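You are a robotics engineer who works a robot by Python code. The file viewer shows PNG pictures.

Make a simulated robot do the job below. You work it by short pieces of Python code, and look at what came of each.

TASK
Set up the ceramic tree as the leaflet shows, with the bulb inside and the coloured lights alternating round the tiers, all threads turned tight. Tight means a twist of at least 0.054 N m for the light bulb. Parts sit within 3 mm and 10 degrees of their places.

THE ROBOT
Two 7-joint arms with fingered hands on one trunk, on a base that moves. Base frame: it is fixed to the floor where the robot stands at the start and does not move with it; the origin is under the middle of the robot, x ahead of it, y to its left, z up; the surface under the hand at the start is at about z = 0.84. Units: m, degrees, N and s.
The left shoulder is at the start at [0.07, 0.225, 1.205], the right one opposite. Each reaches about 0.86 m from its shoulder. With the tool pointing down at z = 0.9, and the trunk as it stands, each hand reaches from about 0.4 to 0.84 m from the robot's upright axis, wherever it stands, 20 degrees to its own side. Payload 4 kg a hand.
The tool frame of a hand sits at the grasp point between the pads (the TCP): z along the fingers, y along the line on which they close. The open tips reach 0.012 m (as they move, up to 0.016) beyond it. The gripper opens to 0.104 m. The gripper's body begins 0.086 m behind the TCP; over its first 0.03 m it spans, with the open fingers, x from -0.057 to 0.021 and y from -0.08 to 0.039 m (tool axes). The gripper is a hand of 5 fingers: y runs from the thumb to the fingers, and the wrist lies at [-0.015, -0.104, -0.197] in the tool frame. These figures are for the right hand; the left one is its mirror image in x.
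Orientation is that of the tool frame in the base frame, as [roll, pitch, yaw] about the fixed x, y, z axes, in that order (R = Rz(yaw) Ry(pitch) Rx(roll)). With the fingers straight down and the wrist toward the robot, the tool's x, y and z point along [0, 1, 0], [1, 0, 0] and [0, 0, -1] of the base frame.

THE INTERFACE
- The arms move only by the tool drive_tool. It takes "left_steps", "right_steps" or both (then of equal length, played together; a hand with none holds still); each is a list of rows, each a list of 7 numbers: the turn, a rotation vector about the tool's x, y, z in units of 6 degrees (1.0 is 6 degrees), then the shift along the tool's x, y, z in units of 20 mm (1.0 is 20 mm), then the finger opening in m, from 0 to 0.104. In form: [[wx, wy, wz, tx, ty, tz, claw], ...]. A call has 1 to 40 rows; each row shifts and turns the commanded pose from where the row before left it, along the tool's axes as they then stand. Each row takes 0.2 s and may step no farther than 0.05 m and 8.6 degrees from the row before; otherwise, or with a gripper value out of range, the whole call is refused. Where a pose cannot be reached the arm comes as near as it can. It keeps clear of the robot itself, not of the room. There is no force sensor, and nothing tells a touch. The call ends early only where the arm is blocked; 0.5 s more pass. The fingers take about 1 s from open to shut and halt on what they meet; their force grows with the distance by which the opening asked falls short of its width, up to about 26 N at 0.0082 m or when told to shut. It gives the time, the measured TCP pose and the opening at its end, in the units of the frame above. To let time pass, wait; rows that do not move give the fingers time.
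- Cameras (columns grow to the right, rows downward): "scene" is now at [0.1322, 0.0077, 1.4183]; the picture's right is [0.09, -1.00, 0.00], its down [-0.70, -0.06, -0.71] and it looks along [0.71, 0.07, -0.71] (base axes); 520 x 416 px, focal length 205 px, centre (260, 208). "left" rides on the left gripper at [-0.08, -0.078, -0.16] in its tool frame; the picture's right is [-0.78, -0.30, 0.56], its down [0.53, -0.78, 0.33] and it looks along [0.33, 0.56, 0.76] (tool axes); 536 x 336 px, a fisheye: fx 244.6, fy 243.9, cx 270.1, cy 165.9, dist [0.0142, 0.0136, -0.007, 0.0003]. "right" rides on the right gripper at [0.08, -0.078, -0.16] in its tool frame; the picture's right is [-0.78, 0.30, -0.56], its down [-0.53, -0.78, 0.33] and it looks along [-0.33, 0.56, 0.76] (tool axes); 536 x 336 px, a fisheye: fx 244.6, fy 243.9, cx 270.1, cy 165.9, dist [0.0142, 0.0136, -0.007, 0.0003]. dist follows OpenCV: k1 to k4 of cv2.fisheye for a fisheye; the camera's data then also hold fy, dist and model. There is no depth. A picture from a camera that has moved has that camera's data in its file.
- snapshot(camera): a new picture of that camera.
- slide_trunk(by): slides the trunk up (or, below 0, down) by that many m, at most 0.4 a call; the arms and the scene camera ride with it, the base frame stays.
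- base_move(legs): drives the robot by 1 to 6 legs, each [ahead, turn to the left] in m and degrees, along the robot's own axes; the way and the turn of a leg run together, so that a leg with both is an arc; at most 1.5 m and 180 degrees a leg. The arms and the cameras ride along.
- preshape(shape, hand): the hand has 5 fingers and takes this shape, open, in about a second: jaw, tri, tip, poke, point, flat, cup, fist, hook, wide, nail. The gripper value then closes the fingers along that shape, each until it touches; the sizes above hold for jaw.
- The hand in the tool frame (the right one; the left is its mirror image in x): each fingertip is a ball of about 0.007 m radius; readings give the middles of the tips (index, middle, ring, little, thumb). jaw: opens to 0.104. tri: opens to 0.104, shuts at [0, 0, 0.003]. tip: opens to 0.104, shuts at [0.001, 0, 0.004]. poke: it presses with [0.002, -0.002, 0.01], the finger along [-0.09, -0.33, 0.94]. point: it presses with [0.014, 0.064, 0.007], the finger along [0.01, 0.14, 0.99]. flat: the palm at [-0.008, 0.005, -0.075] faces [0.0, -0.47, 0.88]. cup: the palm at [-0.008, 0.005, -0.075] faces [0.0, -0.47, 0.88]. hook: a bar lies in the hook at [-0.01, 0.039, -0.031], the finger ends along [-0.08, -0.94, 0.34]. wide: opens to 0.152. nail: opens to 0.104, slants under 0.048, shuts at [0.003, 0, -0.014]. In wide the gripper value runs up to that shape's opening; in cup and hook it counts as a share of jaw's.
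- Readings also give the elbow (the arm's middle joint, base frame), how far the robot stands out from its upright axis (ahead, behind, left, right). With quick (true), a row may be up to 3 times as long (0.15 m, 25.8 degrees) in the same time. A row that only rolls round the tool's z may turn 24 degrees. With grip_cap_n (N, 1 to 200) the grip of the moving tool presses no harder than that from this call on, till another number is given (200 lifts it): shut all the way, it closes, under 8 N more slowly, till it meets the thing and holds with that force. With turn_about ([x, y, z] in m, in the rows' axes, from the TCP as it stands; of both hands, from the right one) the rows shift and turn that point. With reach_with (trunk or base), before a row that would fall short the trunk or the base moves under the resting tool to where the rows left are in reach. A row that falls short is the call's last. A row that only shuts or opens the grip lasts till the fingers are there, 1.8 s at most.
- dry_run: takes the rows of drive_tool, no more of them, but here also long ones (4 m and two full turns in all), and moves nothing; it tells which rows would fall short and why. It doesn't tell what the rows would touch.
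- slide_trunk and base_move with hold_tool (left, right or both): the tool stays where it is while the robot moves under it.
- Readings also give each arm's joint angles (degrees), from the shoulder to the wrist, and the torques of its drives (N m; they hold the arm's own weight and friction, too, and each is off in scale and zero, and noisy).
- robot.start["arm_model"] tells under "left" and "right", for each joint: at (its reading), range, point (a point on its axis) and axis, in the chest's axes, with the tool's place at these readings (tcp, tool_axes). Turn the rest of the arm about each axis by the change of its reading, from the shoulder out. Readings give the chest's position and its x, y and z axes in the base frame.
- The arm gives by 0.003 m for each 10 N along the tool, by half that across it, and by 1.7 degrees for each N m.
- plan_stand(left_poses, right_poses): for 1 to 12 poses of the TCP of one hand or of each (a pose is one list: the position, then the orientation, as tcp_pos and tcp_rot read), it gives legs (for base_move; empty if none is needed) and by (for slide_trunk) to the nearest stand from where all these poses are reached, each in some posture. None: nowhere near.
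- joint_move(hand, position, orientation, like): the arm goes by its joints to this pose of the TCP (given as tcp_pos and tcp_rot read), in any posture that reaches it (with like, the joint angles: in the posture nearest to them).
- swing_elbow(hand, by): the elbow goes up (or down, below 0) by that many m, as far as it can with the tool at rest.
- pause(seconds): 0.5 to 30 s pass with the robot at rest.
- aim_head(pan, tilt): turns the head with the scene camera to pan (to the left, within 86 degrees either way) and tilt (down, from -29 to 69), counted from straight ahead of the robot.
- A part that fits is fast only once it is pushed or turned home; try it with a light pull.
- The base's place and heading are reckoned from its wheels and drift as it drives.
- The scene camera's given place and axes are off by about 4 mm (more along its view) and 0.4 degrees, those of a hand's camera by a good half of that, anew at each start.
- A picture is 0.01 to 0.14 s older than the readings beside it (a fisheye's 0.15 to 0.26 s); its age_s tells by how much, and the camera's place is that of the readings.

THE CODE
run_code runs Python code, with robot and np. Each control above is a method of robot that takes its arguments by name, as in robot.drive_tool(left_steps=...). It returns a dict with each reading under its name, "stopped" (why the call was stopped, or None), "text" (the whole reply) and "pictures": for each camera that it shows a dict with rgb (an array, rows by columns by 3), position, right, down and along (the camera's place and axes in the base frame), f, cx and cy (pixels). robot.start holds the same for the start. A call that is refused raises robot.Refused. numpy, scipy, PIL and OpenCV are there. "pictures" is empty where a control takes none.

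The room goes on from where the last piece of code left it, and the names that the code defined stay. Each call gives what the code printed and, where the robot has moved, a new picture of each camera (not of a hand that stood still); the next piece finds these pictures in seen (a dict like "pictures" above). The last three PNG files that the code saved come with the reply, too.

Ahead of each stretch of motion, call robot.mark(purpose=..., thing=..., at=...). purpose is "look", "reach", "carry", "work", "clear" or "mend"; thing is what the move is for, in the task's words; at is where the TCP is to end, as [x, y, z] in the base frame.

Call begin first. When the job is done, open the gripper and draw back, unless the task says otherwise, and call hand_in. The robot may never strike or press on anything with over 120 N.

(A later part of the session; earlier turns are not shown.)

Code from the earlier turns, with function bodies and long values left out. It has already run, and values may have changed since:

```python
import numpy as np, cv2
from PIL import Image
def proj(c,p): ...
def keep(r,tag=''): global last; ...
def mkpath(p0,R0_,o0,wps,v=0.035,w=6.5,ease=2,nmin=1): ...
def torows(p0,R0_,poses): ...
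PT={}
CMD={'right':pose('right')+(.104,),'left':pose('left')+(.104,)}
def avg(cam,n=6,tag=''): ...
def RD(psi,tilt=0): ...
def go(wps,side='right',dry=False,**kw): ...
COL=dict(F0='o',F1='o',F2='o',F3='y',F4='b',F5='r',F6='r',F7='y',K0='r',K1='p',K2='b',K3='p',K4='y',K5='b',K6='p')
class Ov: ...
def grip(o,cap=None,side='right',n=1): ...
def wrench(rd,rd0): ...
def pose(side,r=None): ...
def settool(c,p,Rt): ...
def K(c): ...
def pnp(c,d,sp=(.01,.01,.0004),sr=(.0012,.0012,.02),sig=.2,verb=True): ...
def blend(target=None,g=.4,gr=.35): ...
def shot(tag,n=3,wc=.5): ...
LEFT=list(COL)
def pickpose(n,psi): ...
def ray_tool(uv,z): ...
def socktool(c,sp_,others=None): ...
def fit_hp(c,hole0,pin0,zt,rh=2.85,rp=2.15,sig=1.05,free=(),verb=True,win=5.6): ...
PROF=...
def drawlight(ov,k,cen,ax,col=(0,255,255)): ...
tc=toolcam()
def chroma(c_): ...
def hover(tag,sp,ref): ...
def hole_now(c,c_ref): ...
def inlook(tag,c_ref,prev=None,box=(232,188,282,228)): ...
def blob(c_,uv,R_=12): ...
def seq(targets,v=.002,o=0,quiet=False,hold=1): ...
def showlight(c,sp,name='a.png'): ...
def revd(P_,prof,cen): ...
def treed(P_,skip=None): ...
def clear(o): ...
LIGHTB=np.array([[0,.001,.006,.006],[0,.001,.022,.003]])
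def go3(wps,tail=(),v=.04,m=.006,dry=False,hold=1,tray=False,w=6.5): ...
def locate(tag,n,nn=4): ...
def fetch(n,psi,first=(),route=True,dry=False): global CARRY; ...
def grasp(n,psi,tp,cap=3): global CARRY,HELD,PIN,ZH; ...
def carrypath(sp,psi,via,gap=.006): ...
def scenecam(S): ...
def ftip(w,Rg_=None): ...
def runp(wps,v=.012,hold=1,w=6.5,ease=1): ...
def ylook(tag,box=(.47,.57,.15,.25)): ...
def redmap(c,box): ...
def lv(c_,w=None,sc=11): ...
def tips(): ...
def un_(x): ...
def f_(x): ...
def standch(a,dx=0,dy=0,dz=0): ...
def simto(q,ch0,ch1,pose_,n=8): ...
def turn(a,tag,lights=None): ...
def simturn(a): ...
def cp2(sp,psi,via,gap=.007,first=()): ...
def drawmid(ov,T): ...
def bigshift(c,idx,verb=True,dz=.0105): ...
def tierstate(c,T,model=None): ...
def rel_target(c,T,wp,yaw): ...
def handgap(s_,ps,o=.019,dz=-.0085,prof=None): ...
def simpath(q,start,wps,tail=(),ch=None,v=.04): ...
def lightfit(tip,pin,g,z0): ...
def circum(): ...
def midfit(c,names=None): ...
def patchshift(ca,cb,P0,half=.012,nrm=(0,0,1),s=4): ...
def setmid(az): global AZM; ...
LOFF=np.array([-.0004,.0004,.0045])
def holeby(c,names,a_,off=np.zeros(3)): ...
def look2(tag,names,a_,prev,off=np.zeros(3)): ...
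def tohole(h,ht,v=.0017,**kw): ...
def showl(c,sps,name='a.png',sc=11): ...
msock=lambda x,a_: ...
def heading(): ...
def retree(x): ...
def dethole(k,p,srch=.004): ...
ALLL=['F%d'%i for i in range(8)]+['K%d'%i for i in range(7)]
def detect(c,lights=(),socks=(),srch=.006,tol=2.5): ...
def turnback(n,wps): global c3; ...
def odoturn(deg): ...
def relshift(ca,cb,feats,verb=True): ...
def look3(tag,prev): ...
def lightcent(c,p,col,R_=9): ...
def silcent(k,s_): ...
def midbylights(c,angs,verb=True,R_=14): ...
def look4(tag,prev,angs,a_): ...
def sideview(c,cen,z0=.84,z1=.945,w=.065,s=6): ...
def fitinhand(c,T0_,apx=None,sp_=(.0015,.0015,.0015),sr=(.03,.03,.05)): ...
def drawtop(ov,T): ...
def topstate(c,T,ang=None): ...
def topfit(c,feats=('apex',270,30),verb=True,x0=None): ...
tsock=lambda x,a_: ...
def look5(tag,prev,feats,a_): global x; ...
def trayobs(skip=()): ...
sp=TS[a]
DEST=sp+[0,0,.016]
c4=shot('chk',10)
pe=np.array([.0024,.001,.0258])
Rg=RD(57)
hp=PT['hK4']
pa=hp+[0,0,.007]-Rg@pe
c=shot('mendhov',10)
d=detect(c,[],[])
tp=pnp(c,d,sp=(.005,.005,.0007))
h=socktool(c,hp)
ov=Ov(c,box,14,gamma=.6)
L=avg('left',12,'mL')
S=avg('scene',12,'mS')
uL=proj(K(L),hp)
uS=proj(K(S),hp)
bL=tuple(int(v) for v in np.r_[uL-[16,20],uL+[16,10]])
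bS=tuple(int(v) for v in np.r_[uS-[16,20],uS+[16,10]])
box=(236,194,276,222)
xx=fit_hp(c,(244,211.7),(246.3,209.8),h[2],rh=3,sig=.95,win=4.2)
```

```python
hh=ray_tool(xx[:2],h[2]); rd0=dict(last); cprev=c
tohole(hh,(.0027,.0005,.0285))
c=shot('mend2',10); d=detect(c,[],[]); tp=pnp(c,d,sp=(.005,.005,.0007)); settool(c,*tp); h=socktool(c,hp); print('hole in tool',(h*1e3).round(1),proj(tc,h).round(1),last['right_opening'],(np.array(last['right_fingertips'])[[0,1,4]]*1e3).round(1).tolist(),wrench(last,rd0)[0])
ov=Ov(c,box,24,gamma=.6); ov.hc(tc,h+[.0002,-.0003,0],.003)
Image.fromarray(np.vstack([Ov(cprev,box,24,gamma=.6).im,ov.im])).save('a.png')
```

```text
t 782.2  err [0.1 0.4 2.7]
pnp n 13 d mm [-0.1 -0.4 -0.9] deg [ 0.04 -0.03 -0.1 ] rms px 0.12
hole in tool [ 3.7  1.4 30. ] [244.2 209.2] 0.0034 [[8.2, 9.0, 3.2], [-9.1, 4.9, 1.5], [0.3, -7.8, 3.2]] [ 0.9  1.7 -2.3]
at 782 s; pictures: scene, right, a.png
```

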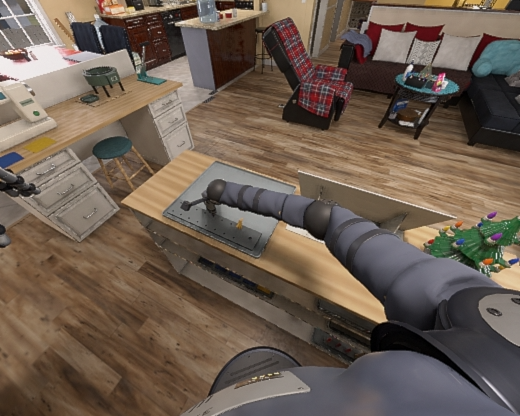

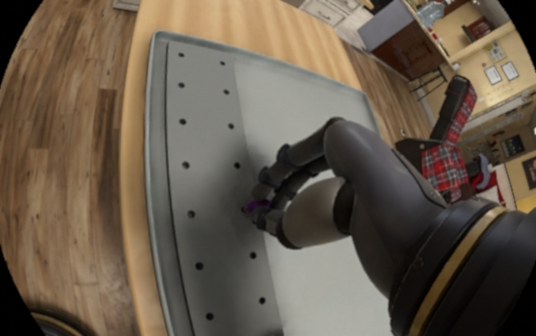

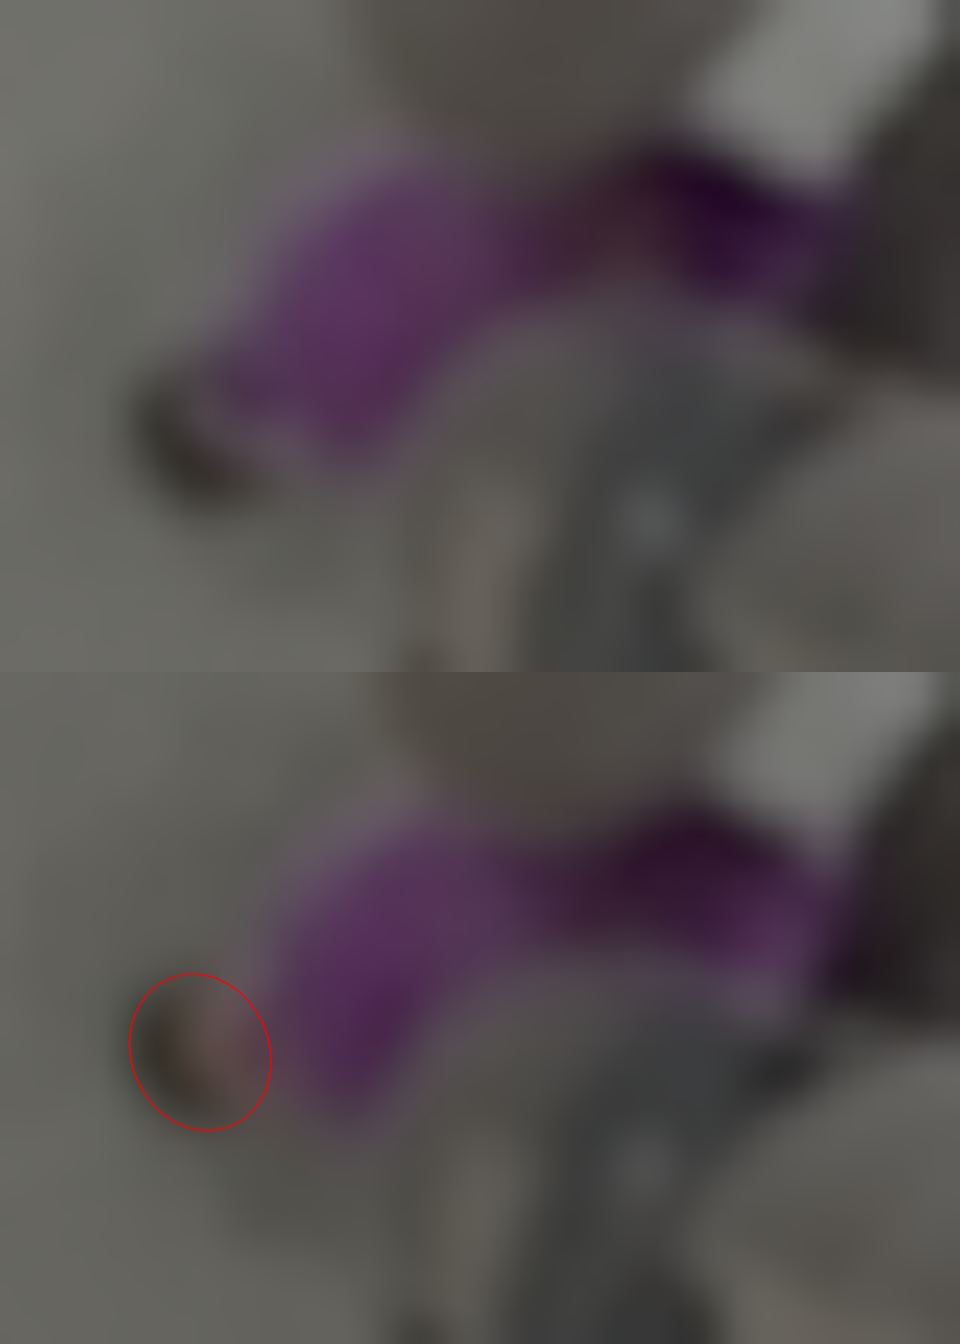

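```python
xx=fit_hp(c,(244,209.4),(245.6,209.2),h[2],rh=3,sig=.95,win=4.2)
for z in (.027,.029,.030,.031,.033): print(z,(ray_tool(xx[2:4],z)*1e3).round(1))
print((ray_tool(xx[:2],h[2])*1e3).round(1))
L2=avg('left',12,'mL'); S2=avg('scene',12,'mS')
Image.fromarray(np.vstack([np.hstack([Ov(L,bL,20,gamma=.7).im,Ov(S,bS,20,gamma=.7).im]),np.hstack([Ov(L2,bL,20,gamma=.7).im,Ov(S2,bS,20,gamma=.7).im])])).save('b.png')
print(circum())
lightfit(np.array([269,205]),xx[2:4],circum(),10)
print(pose('right')[0]-CMD['right'][0], c['tool'][0]-cprev['tool'][0])
```

```text
hole [243.31 209.27] pin [245.13 208.58] r [3.   2.15 0.95] rms 2.4
0.027 [ 4.2  1.1 27. ]
0.029 [ 3.4  1.9 29. ]
0.03 [ 3.   2.4 30. ]
0.031 [ 2.6  2.8 31. ]
0.033 [ 1.8  3.7 33. ]
[ 4.4  0.9 30. ]
[0.6542 2.2909]
light [ 1.74  0.95 11.03 -0.1  -0.06] [ 0.8 -0.8  0.3 -0.3  0.4 -1.8  1. ] tilt 6.6 pin end [ 3.4  2.1 28.7]
[0.0001 0.0004 0.0027] [ 0.0009 -0.0019 -0.0025]
at 782 s; pictures: b.png
```

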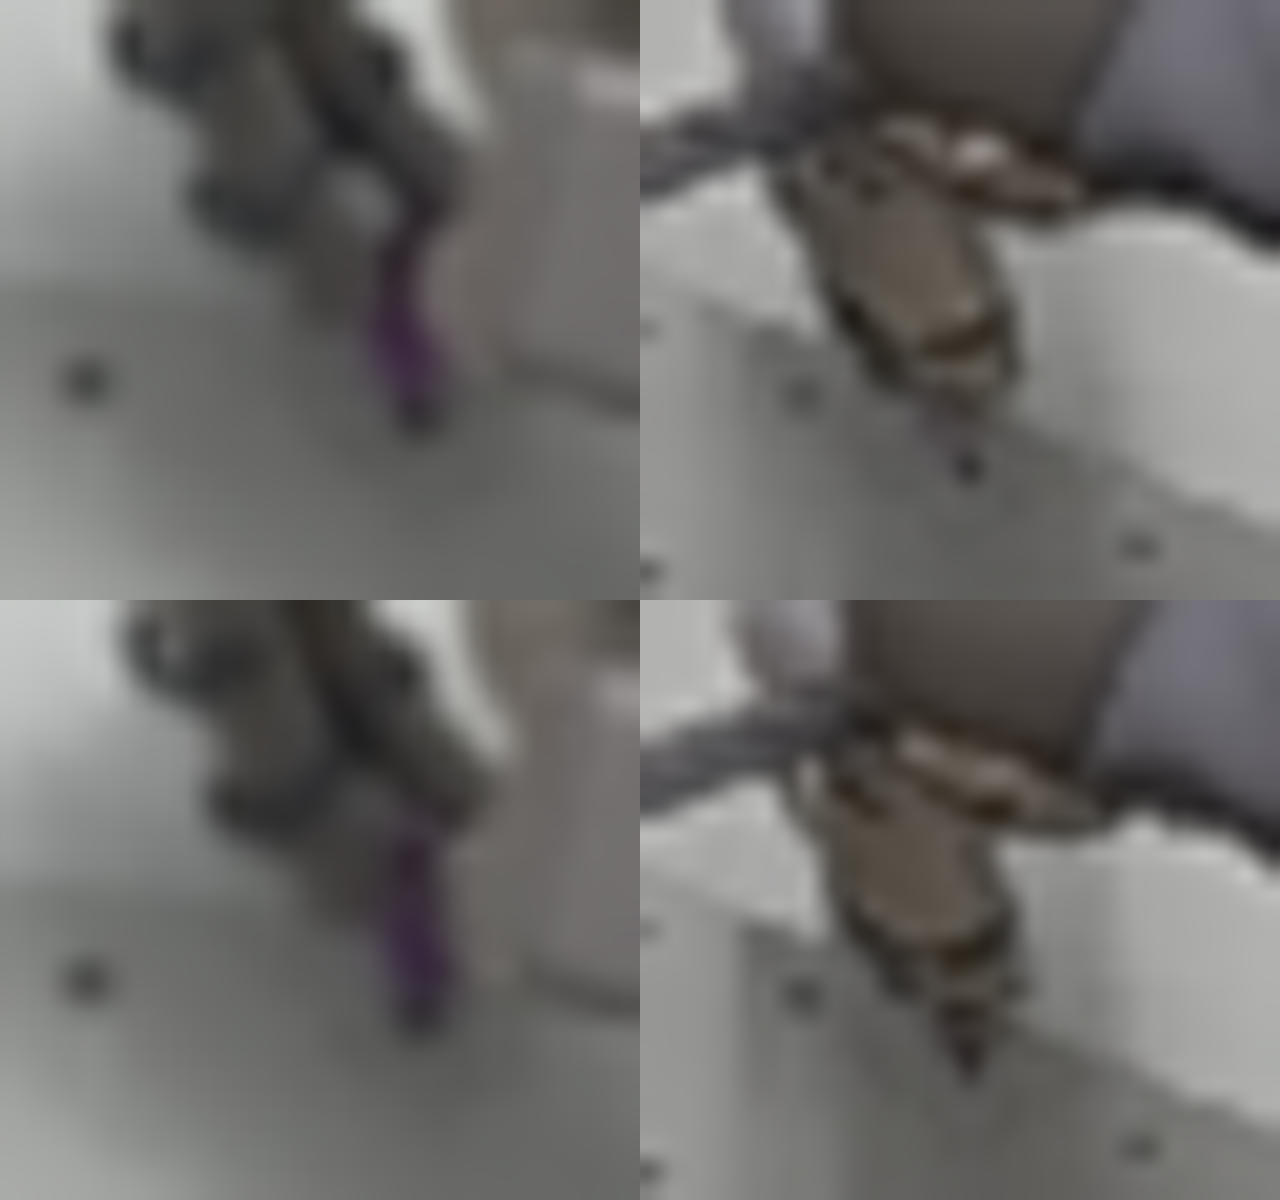

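```python
hh=ray_tool(xx[:2],h[2]); cprev=c; xprev=xx
tohole(hh,(.0030,.0021,.0312),v=.0012)
def lookh(tag,cprev,pin0):
    global c,h,xx
    c=shot(tag,10); d=detect(c,[],[]); tp=pnp(c,d,sp=(.005,.005,.0007)); settool(c,*tp); h=socktool(c,hp); print('hole in tool',(h*1e3).round(1),proj(tc,h).round(1),last['right_opening'],(np.array(last['right_fingertips'])[[0,1,4]]*1e3).round(1).tolist(),wrench(last,rd0)[0])
    ov=Ov(c,box,24,gamma=.6); ov.hc(tc,h+[.0004,-.0004,0],.003)
    Image.fromarray(np.vstack([Ov(cprev,box,24,gamma=.6).im,ov.im])).save('a.png')
    if pin0 is not None:
        xx=fit_hp(c,proj(tc,h),pin0,h[2],rh=3,sig=.95,win=4.2); print('hole',(ray_tool(xx[:2],h[2])*1e3).round(1),'pin at that z',(ray_tool(xx[2:4],h[2])*1e3).round(1))
lookh('mend3',cprev,(245.3,209))
```

```text
t 783.0  err [-0.9 -0.2  1.6]
pnp n 13 d mm [ 0.8 -0.2 -0.5] deg [ 0.07 -0.02 -0.11] rms px 0.13
hole in tool [ 2.   2.5 30.8] [245.6 209.2] 0.0034 [[8.2, 9.0, 3.2], [-9.1, 4.9, 1.5], [0.3, -7.8, 3.2]] [ 0.7  1.1 -1.9]
hole [244.44 210.13] pin [246.91 209.04] r [3.   2.15 0.95] rms 1.9
hole [ 2.7  1.1 30.8] pin at that z [ 0.9  3.2 30.8]
at 783 s; pictures: scene, a.png
```

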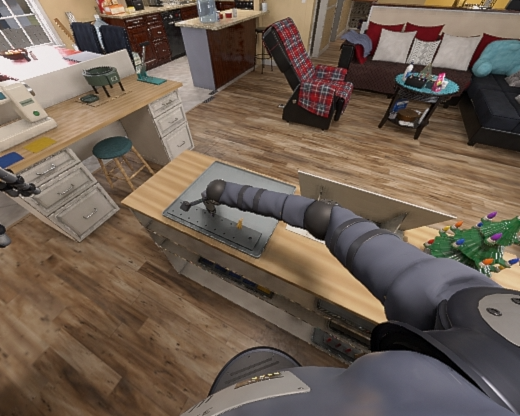

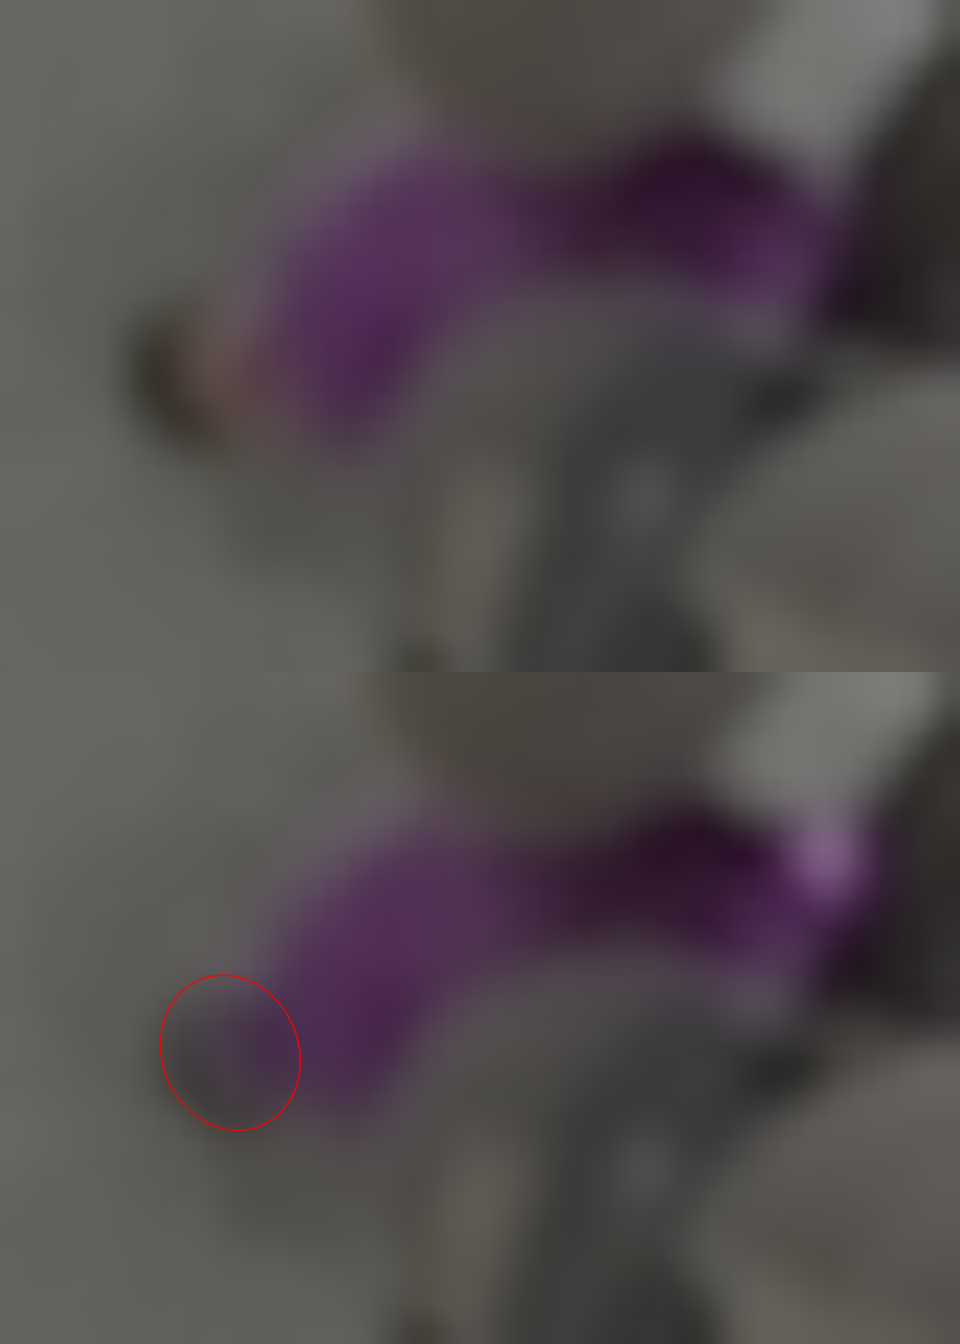

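```python
cprev=c
tohole(h,(h[0]+.0002,h[1]-.0002,h[2]-.004),v=.0015)
lookh('mend4',cprev,None)
```

```text
t 783.8  err [-0.2 -0.4  1.8]
pnp n 13 d mm [ 0.1 -0.1  0.5] deg [ 0.07 -0.03 -0.05] rms px 0.13
hole in tool [ 2.4  2.9 28.1] [246.9 207.9] 0.0034 [[8.2, 9.0, 3.2], [-9.1, 4.9, 1.5], [0.3, -7.8, 3.2]] [ 0.1  1.3 -2.4]
at 784 s; pictures: scene, right, a.png
```

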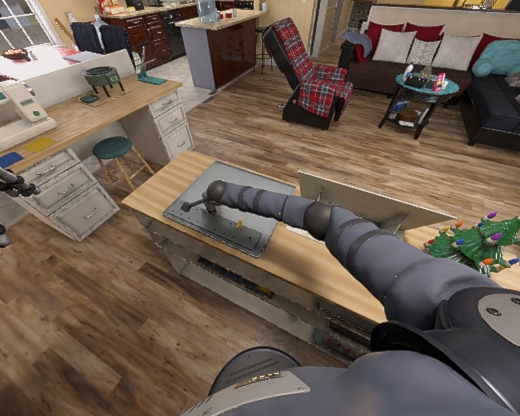

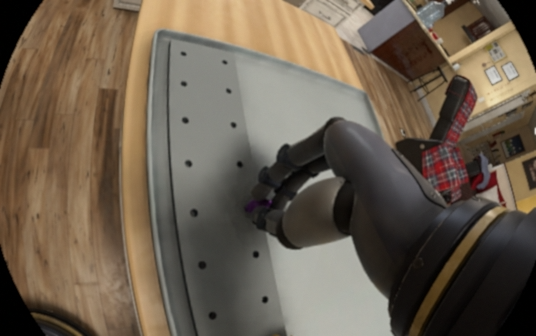

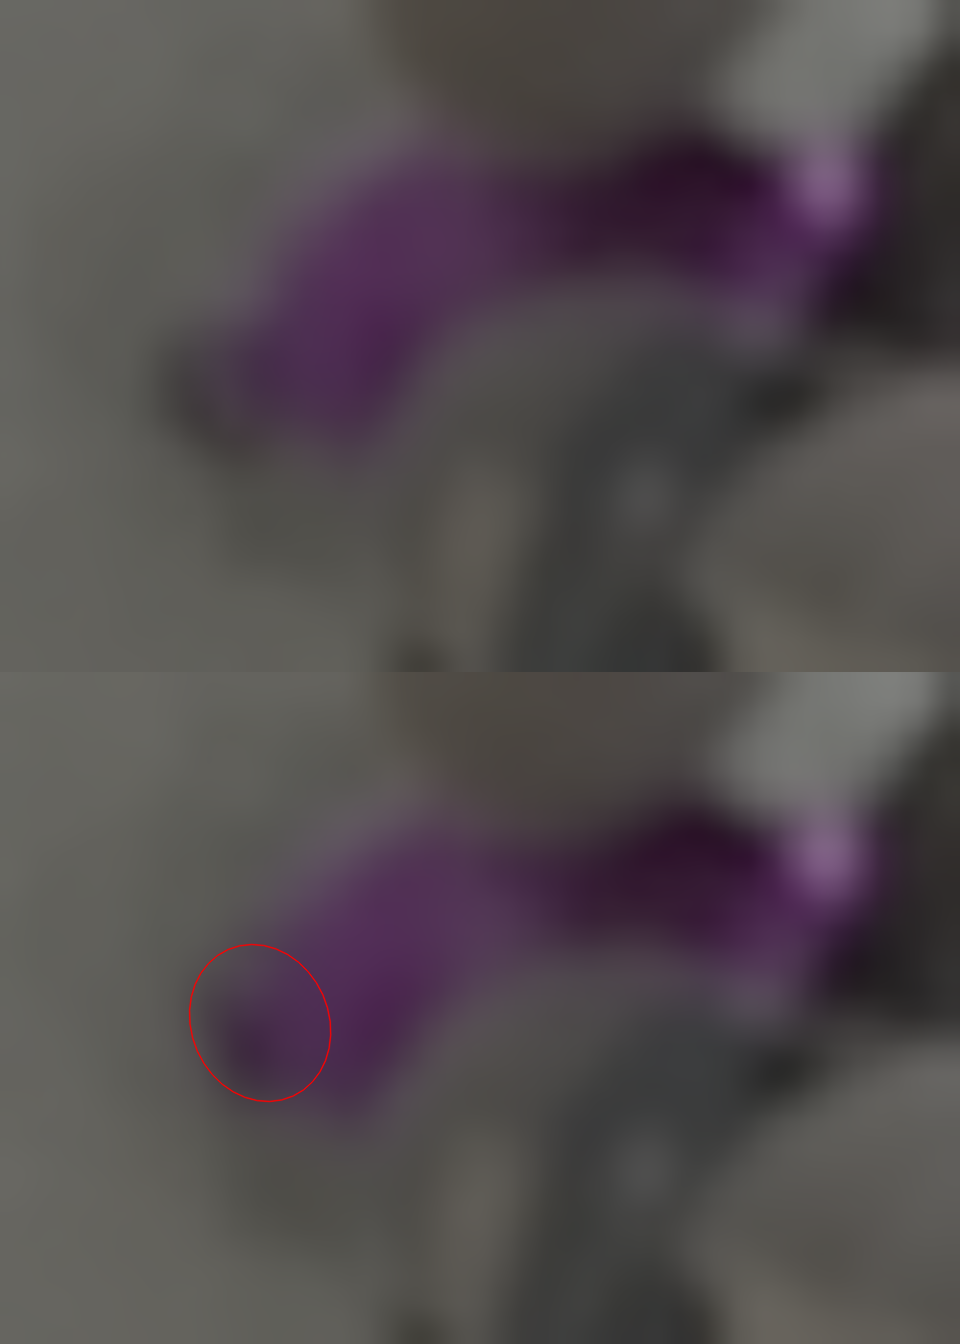

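```python
cprev=c
tohole(h,(h[0],h[1]-.0006,.0215),v=.0018)
lookh('mend5',cprev,None)
```

```text
t 784.9  err [-0.2 -0.9  2.1]
pnp n 11 d mm [ 0.1 -0.7  0.8] deg [ 0.06 -0.02 -0.12] rms px 0.12
hole in tool [ 2.5  2.2 22. ] [249.8 207.3] 0.0034 [[8.2, 9.0, 3.2], [-9.1, 4.9, 1.5], [0.3, -7.8, 3.2]] [ 0.5  1.9 -2.2]
at 785 s; pictures: scene, right, a.png
```

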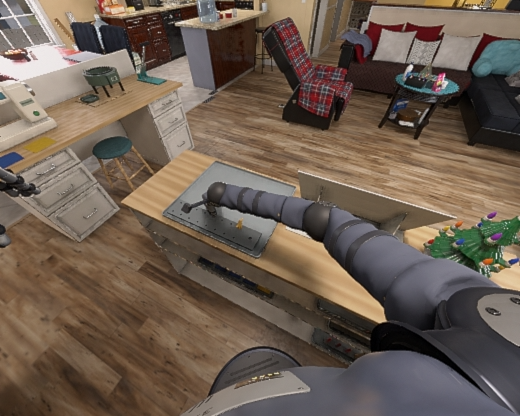

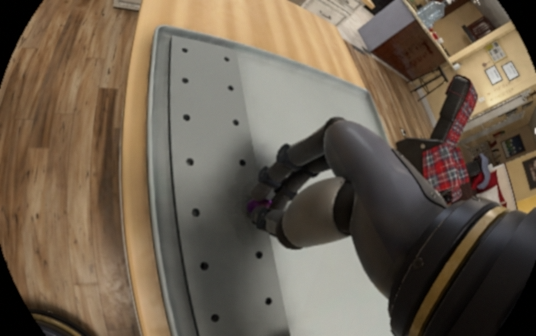

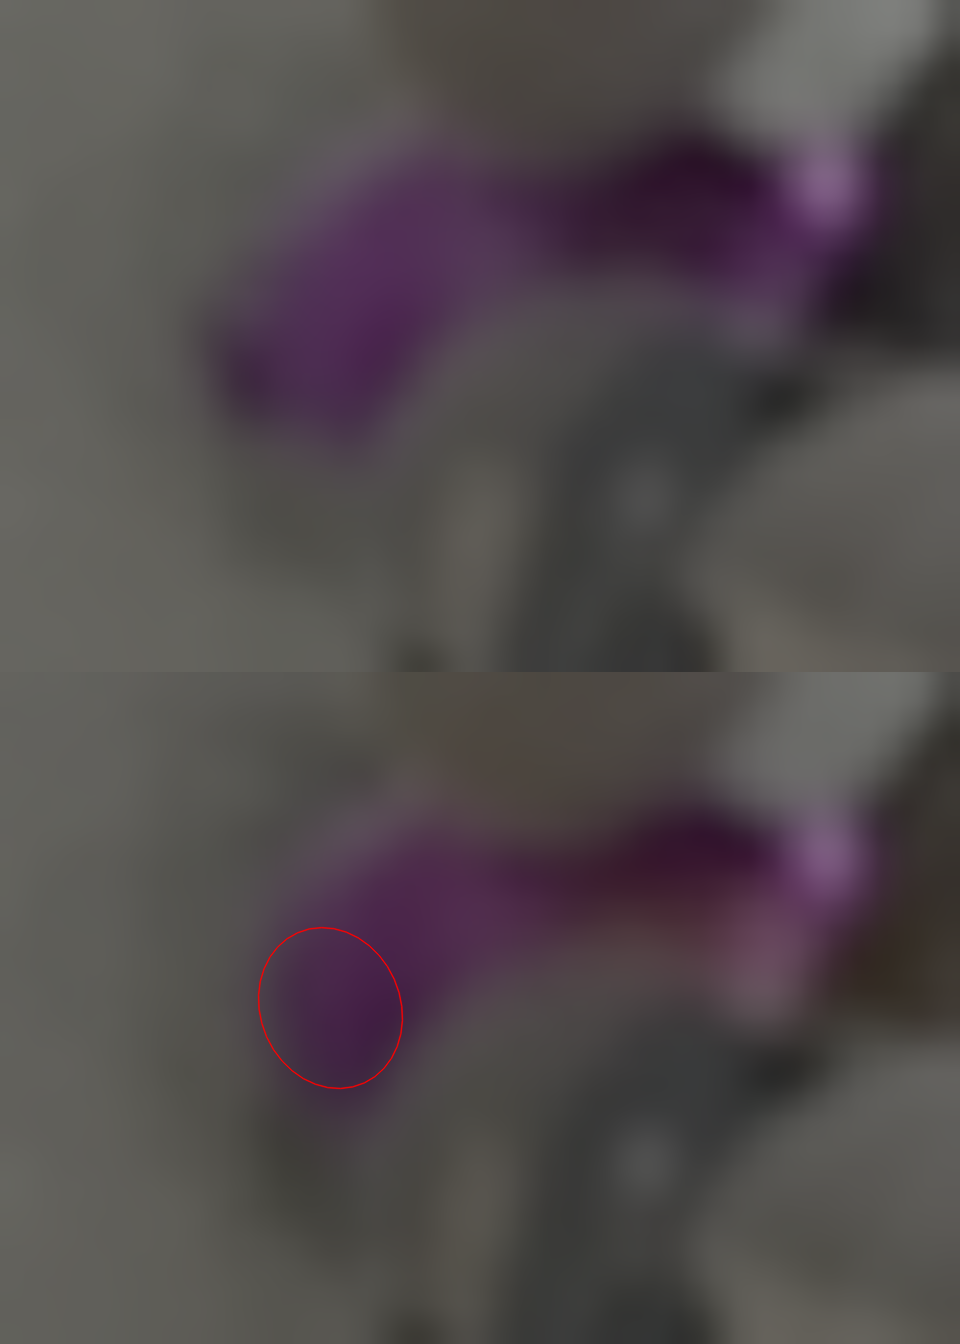

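```python
SKIP=sp
for zh in (.003,.004,.005):
    ZH=zh; PIN=np.array([0,.0004])
    for ps in (-15,-8,0): print(zh,ps,handgap(sp,ps,.0175))
print(COL['K1'],COL['K4'])
```

```text
0.003 -15 [0.0093 0.0173 0.0296 0.0337 0.0354 0.0227 0.0304 0.0434 0.0488 0.0503 0.0495 0.0536 0.0622 0.066  0.0688 0.0683 0.0814 0.012  0.0183 0.0273 0.0307 0.038
 0.0478 0.0768 0.0644 0.0854]
0.003 -8 [0.0076 0.0146 0.0262 0.0301 0.0323 0.0218 0.0287 0.0408 0.0462 0.0481 0.0487 0.0541 0.0608 0.0646 0.0685 0.069  0.0808 0.0137 0.021  0.0304 0.0345 0.041
 0.0478 0.0772 0.0663 0.0873]
0.003 0 [0.0058 0.0114 0.0222 0.0258 0.0286 0.0207 0.0265 0.0377 0.0429 0.0454 0.0474 0.0543 0.0588 0.0627 0.0679 0.0695 0.0798 0.0157 0.0239 0.0338 0.0387 0.0443
 0.0478 0.0773 0.0685 0.0893]
0.004 -15 [0.0098 0.0177 0.0301 0.0338 0.0358 0.0232 0.0309 0.0438 0.0488 0.0506 0.05   0.0541 0.0623 0.0663 0.0692 0.0684 0.0817 0.0125 0.0188 0.0277 0.0309 0.0387
 0.0487 0.0774 0.0653 0.0861]
0.004 -8 [0.0081 0.015  0.0267 0.0302 0.0327 0.0223 0.0292 0.0413 0.0462 0.0484 0.0492 0.0546 0.0609 0.0649 0.069  0.0691 0.0812 0.0143 0.0215 0.0309 0.0347 0.0416
 0.0487 0.0778 0.0672 0.088 ]
0.004 0 [0.0062 0.0118 0.0227 0.0258 0.0291 0.0212 0.027  0.0381 0.043  0.0457 0.0479 0.0548 0.0589 0.063  0.0683 0.0695 0.0801 0.0162 0.0244 0.0343 0.0389 0.0449
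 0.0487 0.0779 0.0694 0.09  ]
0.005 -15 [0.0103 0.0182 0.0305 0.0339 0.0362 0.0238 0.0315 0.0442 0.0489 0.0509 0.0504 0.0544 0.0624 0.0666 0.0696 0.0685 0.082  0.013  0.0192 0.0282 0.0311 0.0394
 0.0495 0.078  0.0662 0.0868]
0.005 -8 [0.0086 0.0155 0.0272 0.0302 0.0331 0.0228 0.0297 0.0417 0.0463 0.0488 0.0496 0.0549 0.061  0.0652 0.0694 0.0692 0.0815 0.0148 0.0219 0.0313 0.0349 0.0423
 0.0495 0.0784 0.0681 0.0887]
0.005 0 [0.0067 0.0123 0.0232 0.0259 0.0296 0.0217 0.0275 0.0386 0.043  0.0461 0.0483 0.0552 0.059  0.0634 0.0688 0.0696 0.0804 0.0167 0.0248 0.0348 0.0391 0.0455
 0.0495 0.0785 0.0702 0.0907]
p y
at 785 s; pictures: none, as the robot has not moved
```

```python
n='K4'; COL['K4']='p'; LEFT.append('K4'); LOFF0=LOFF.copy(); LOFF=np.array([-.0004,.0004,.0037]); CARRY=np.zeros((0,4))
pg,Rg=pickpose(n,57); robot.mark(purpose='mend',thing='purple light',at=[float(x) for x in pg])
blend(c['tool'],.5,.3)
p,Rr,_=CMD['right']; P1=[(p,Rr,.021)]*3+mkpath(p,Rr,.021,[(pg,Rg,.021)],.003,ease=0); P1+=P1[-1:]
r=keep(robot.drive_tool(right_steps=torows(p,Rr,P1))); CMD['right']=P1[-1]; print(r['time'],r['stopped'],r['right_opening'])
c,tp,e=locate('open'+n,n,8)
ov=Ov(c,(228,180,298,236),16,gamma=.6); drawlight(ov,tc,e+[0,0,.0015],np.array([0,0,-1.])); Image.fromarray(ov.im).save('a.png')
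```

```text
787.5 None 0.0222
pnp n 12 d mm [-0.5  0.7  0.1] deg [ 0.07 -0.03 -0.11] rms px 0.16
   K4 in tool [-0.7 -0.   4.6]
at 788 s; pictures: scene, right, a.png
```

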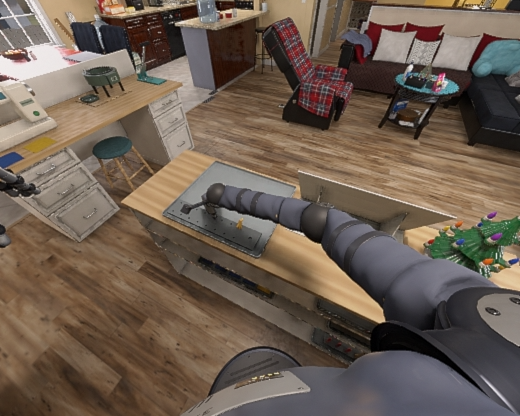

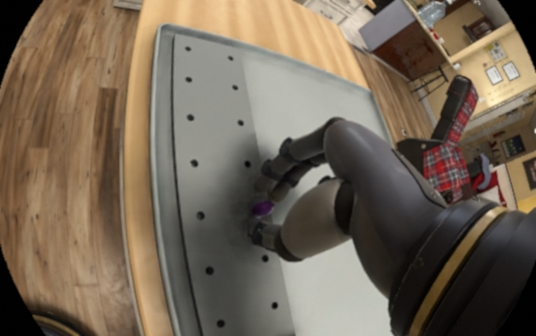

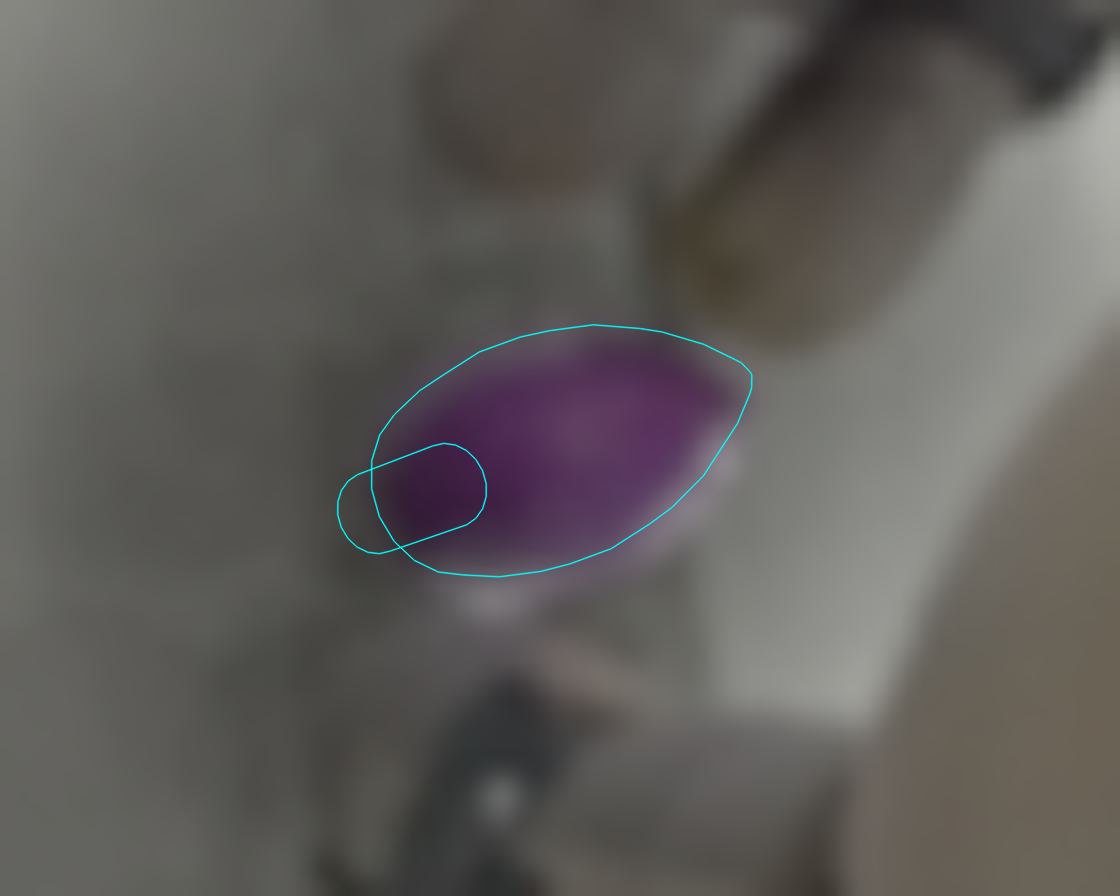

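```python
seq([CMD['right'][0]+[0,0,-.0012]],o=.021,hold=0)
c0,tp,e=locate('open'+n,n,6)
LEFT.remove(n); grip(0,cap=7); c1,tp,e2=locate('closed'+n,n)
HELD=(e[:2]+e2[:2])/2; ZH=(e[2]+e2[2])/2; PIN=HELD.copy(); CARRY=LIGHTB
robot.mark(purpose='carry',thing='purple light',at=[float(x) for x in DEST])
go([(CMD['right'][0]+[0,0,.034],Rg,0)],v=.013); c2=shot('lift'+n,8); print('   tips',(np.array(last['right_fingertips'])[[0,1,4]]*1e3).round(1).tolist(),'held',(HELD*1e3).round(1),round(ZH*1e3,1),last['right_opening'],circum()); ims=[]
for c_ in (c0,c1,c2):
    ov=Ov(c_,(238,185,288,225),11,gamma=.55); drawlight(ov,tc,np.r_[HELD,ZH+.0015],np.array([0,0,-1.])); ims.append(ov.im)
Image.fromarray(np.hstack(ims)).save('a.png')
```

```text
t 788.0  pos [0.5054 0.3434 0.8715] err [-0.3  0.3  0.6]
pnp n 12 d mm [ 0.7 -0.2  0.8] deg [ 0.08 -0.02 -0.12] rms px 0.11
   K4 in tool [0.3 0.2 4. ]
t 789.5 open 0.0058 tips [[8.9, 7.6, 4.1], [-8.8, 8.9, 4.6], [0.1, -12.3, 3.2]] 
pnp n 11 d mm [ 0.4 -0.2 -0.3] deg [ 0.03 -0.02 -0.11] rms px 0.12
   K4 in tool [-0.1  0.4  3.1]
t 791.0 stopped None pos [0.5034 0.3422 0.9062] err mm [-2.2 -0.8  1.3] deg [ 0.2 -0.   0. ] open 0.0052 q [59.9, 8.6, -74.4, 60.2, 33.1, -55.4, 46.2]
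   tips [[8.8, 5.9, 3.8], [-8.8, 8.9, 4.6], [0.2, -10.6, 3.0]] held [0.1 0.3] 3.6 0.0052 [-1.1592  0.5996]
at 791 s; pictures: scene, right, a.png
```

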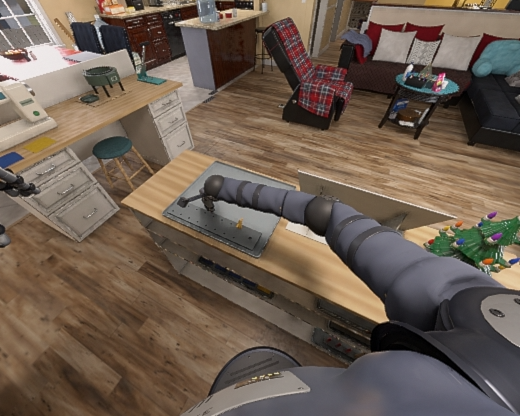

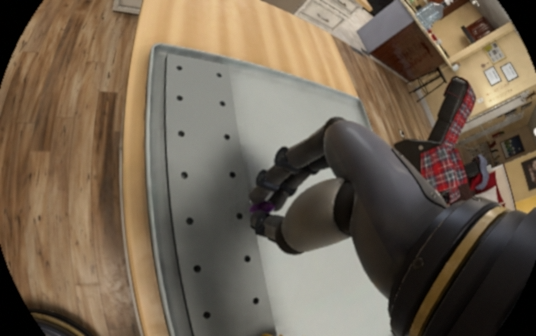

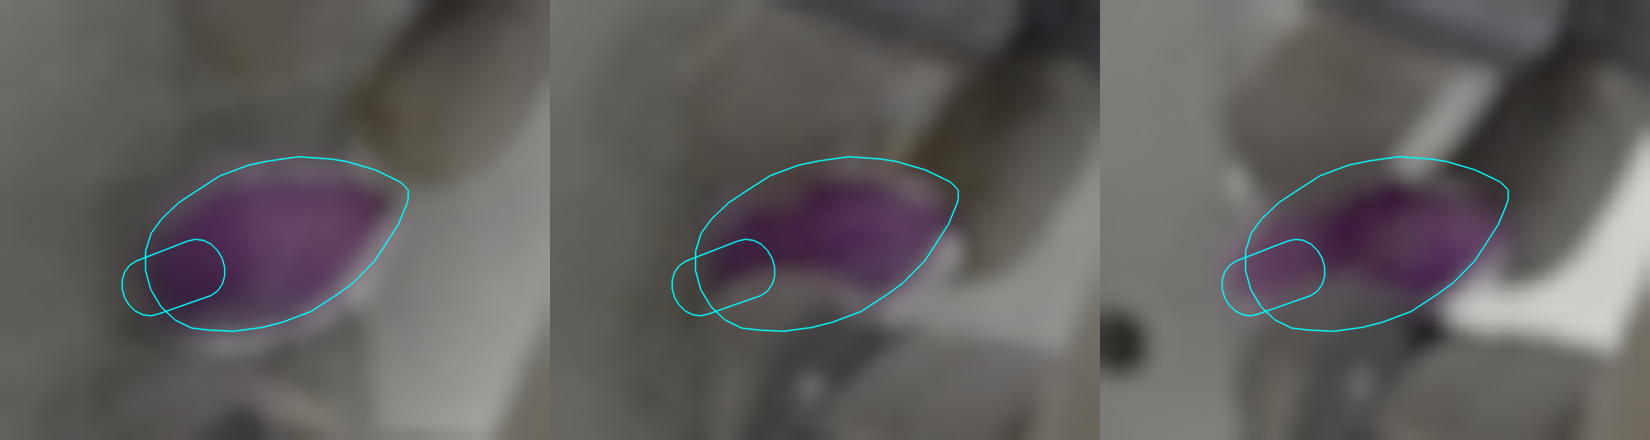

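```python
box=(236,188,282,222)
Image.fromarray(Ov(c2,box,26,gamma=.6).im).save('a.png')
d=detect(c2,[],[]); tp=pnp(c2,d,sp=(.005,.005,.0007))
SKIP=sp; PIN=np.array([.0003,.0004]); ZH=.0038
W=cp2(sp,-8,[([.57,-.45,1.06],RD(28),0),([.65,-.55,1.11],RD(5),0)],gap=.008,first=[([.5,.28,.955],RD(52),0)])
o=go3(*W,v=.038,dry=True,tray=(n,))
```

```text
pnp n 13 d mm [ 0.8  0.7 -1.4] deg [ 0.03 -0.03 -0.08] rms px 0.12
36 rows every row is in reach | elb 39 fore 59 wr 96 cam 126 hand 60 tree 16 | err 0 15:60 10:142 -106:-70 63:139 -18:33 -74:19 47:138 step 10
   nearest thing 37 mm (4, (np.int64(5), np.int64(0))) lowest knuckle 0.9005 cam [0.394 0.063 1.118]
at 791 s; pictures: scene, a.png
```

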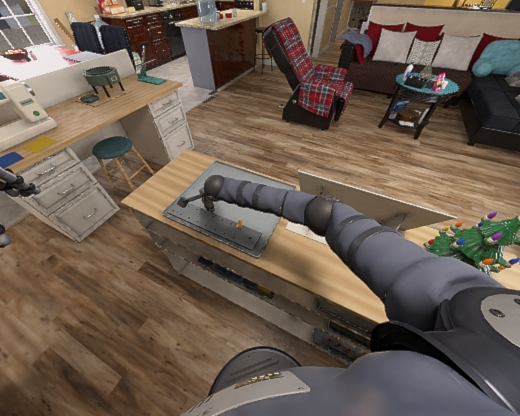

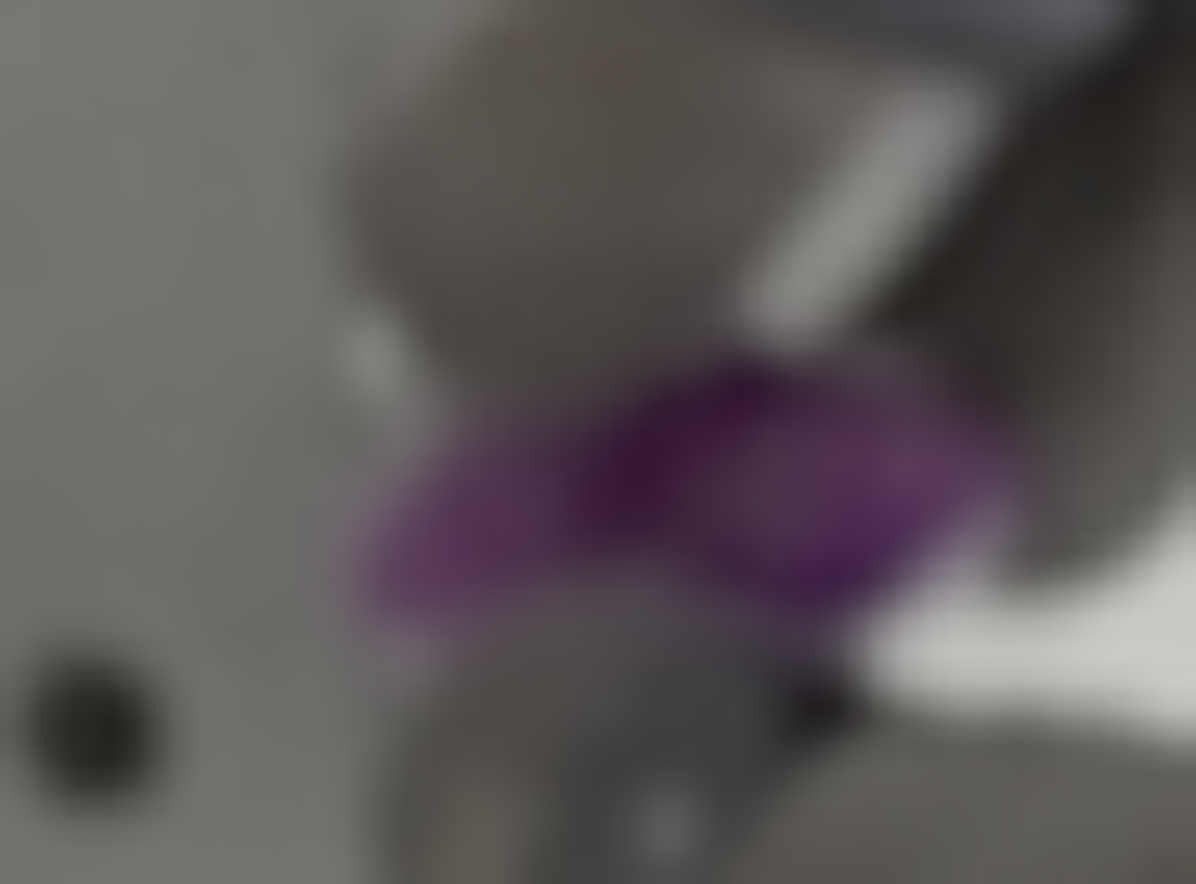

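```python
cen,ax=lightfit(np.array([274.8,205.3]),np.array([251.6,209.8]),np.array([-.5,.2]),4.8)
PIN=(cen+ax*PROF[0,0])[:2]; ZH=(cen+ax*PROF[0,0])[2]-.0195; print(PIN,ZH)
W=cp2(sp,-8,[([.57,-.45,1.06],RD(28),0),([.65,-.55,1.11],RD(5),0)],gap=.009,first=[([.5,.28,.958],RD(52),0)])
go3(*W,v=.038,tray=(n,))
H0,st=hover('hovK4',sp,c2); print(last['right_opening'],(np.array(last['right_fingertips'])[[0,1,4]]*1e3).round(1).tolist())
```

```text
light [-0.64 -0.24  4.93 -0.03 -0.09] [ 0.1 -0.2  0.  -0.2 -0.2 -0.5  0.1] tilt 5.4 pin end [-0.2  1.4 22.6]
[-0.0002  0.0014] 0.0031472742207954048
36 rows every row is in reach | elb 39 fore 59 wr 96 cam 125 hand 60 tree 16 | err 0 15:60 10:142 -106:-70 62:139 -18:33 -74:19 47:138 step 10
   nearest thing 39 mm (4, (np.int64(5), np.int64(0))) lowest knuckle 0.9008 cam [0.394 0.064 1.119]
t 798.5  pos [ 0.7199 -0.5557  1.0708] err [ 0.8 -0.5 -2.8] open 0.0053 q [15.5, 125.7, -83.5, 86.4, 8.0, 10.5, 133.5]
plate [0. 0. 0.] 0.49 gap 6.4 pred hole px [247.  211.6] pin px [251.6 209.7]
0.0053 [[7.4, 5.3, 3.6], [-8.7, 8.8, 3.3], [0.2, -10.6, 3.0]]
at 798 s; pictures: scene, right, a.png
```

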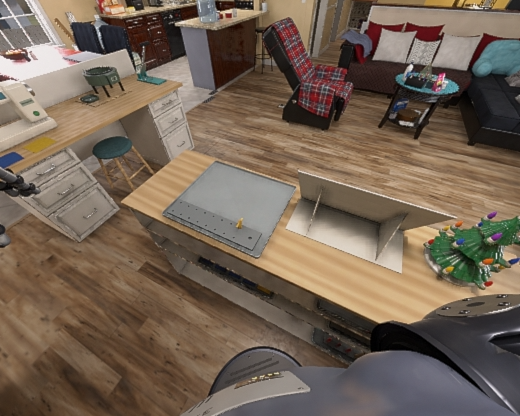

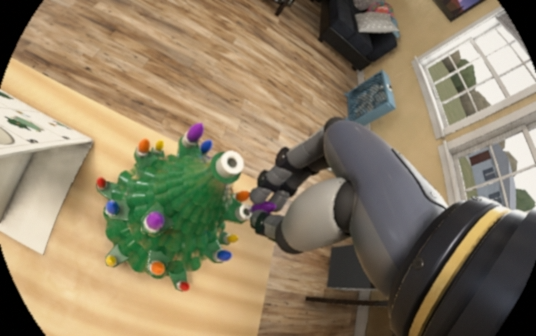

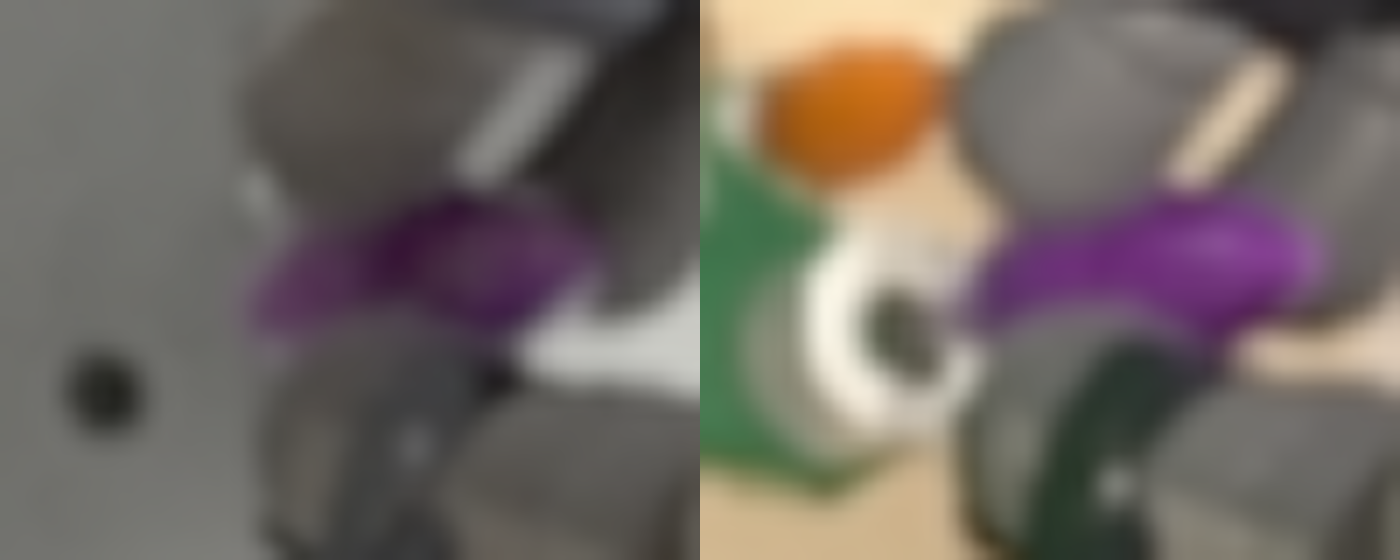

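```python
c=H0; x=topfit(c,('apex',270)); h=socktool(c,tsock(x,270)); print('hole in tool',(h*1e3).round(1),proj(tc,h).round(1))
xx=fit_hp(c,proj(tc,h),(251.6,209.8),h[2],rh=3,sig=.95,win=4.2)
print('hole',(ray_tool(xx[:2],h[2])*1e3).round(1))
for z in (.021,.022,.023,.024): print(z,(ray_tool(xx[2:4],z)*1e3).round(1))
cen,ax=lightfit(np.array([276.5,205.0]),xx[2:4],np.array([-1.,0.]),4.3); print(circum())
box=(236,188,282,226); ov=Ov(c,box,26,gamma=.75); ov.hc(tc,h,.003); ov.hc(tc,h,.0072); drawlight(ov,tc,cen,ax); Image.fromarray(ov.im).save('a.png')
print(midbylights(c,[0,60,120,180,300],.0) if False else '')
```

```text
top ['apex'] [ 0.7221 -0.5067  1.042 ] [-0. -0.  0.] res [0. 0.]
hole in tool [ 1.5  0.5 29.1] [246.3 210.9]
hole [245.85 211.29] pin [251.74 209.83] r [3.   2.15 0.95] rms 8.5
hole [ 1.8  0.  29.1]
0.021 [ 0.4  0.6 21. ]
0.022 [-0.  1. 22.]
0.023 [-0.5  1.5 23. ]
0.024 [-0.9  1.9 24. ]
light [-1.07 -0.14  4.32 -0.06 -0.07] [ 0.  -0.1  0.  -0.1 -0.1 -0.2  0. ] tilt 5.1 pin end [-0.   1.1 22.1]
[-2.1709  0.0538]
at 798 s; pictures: a.png
```

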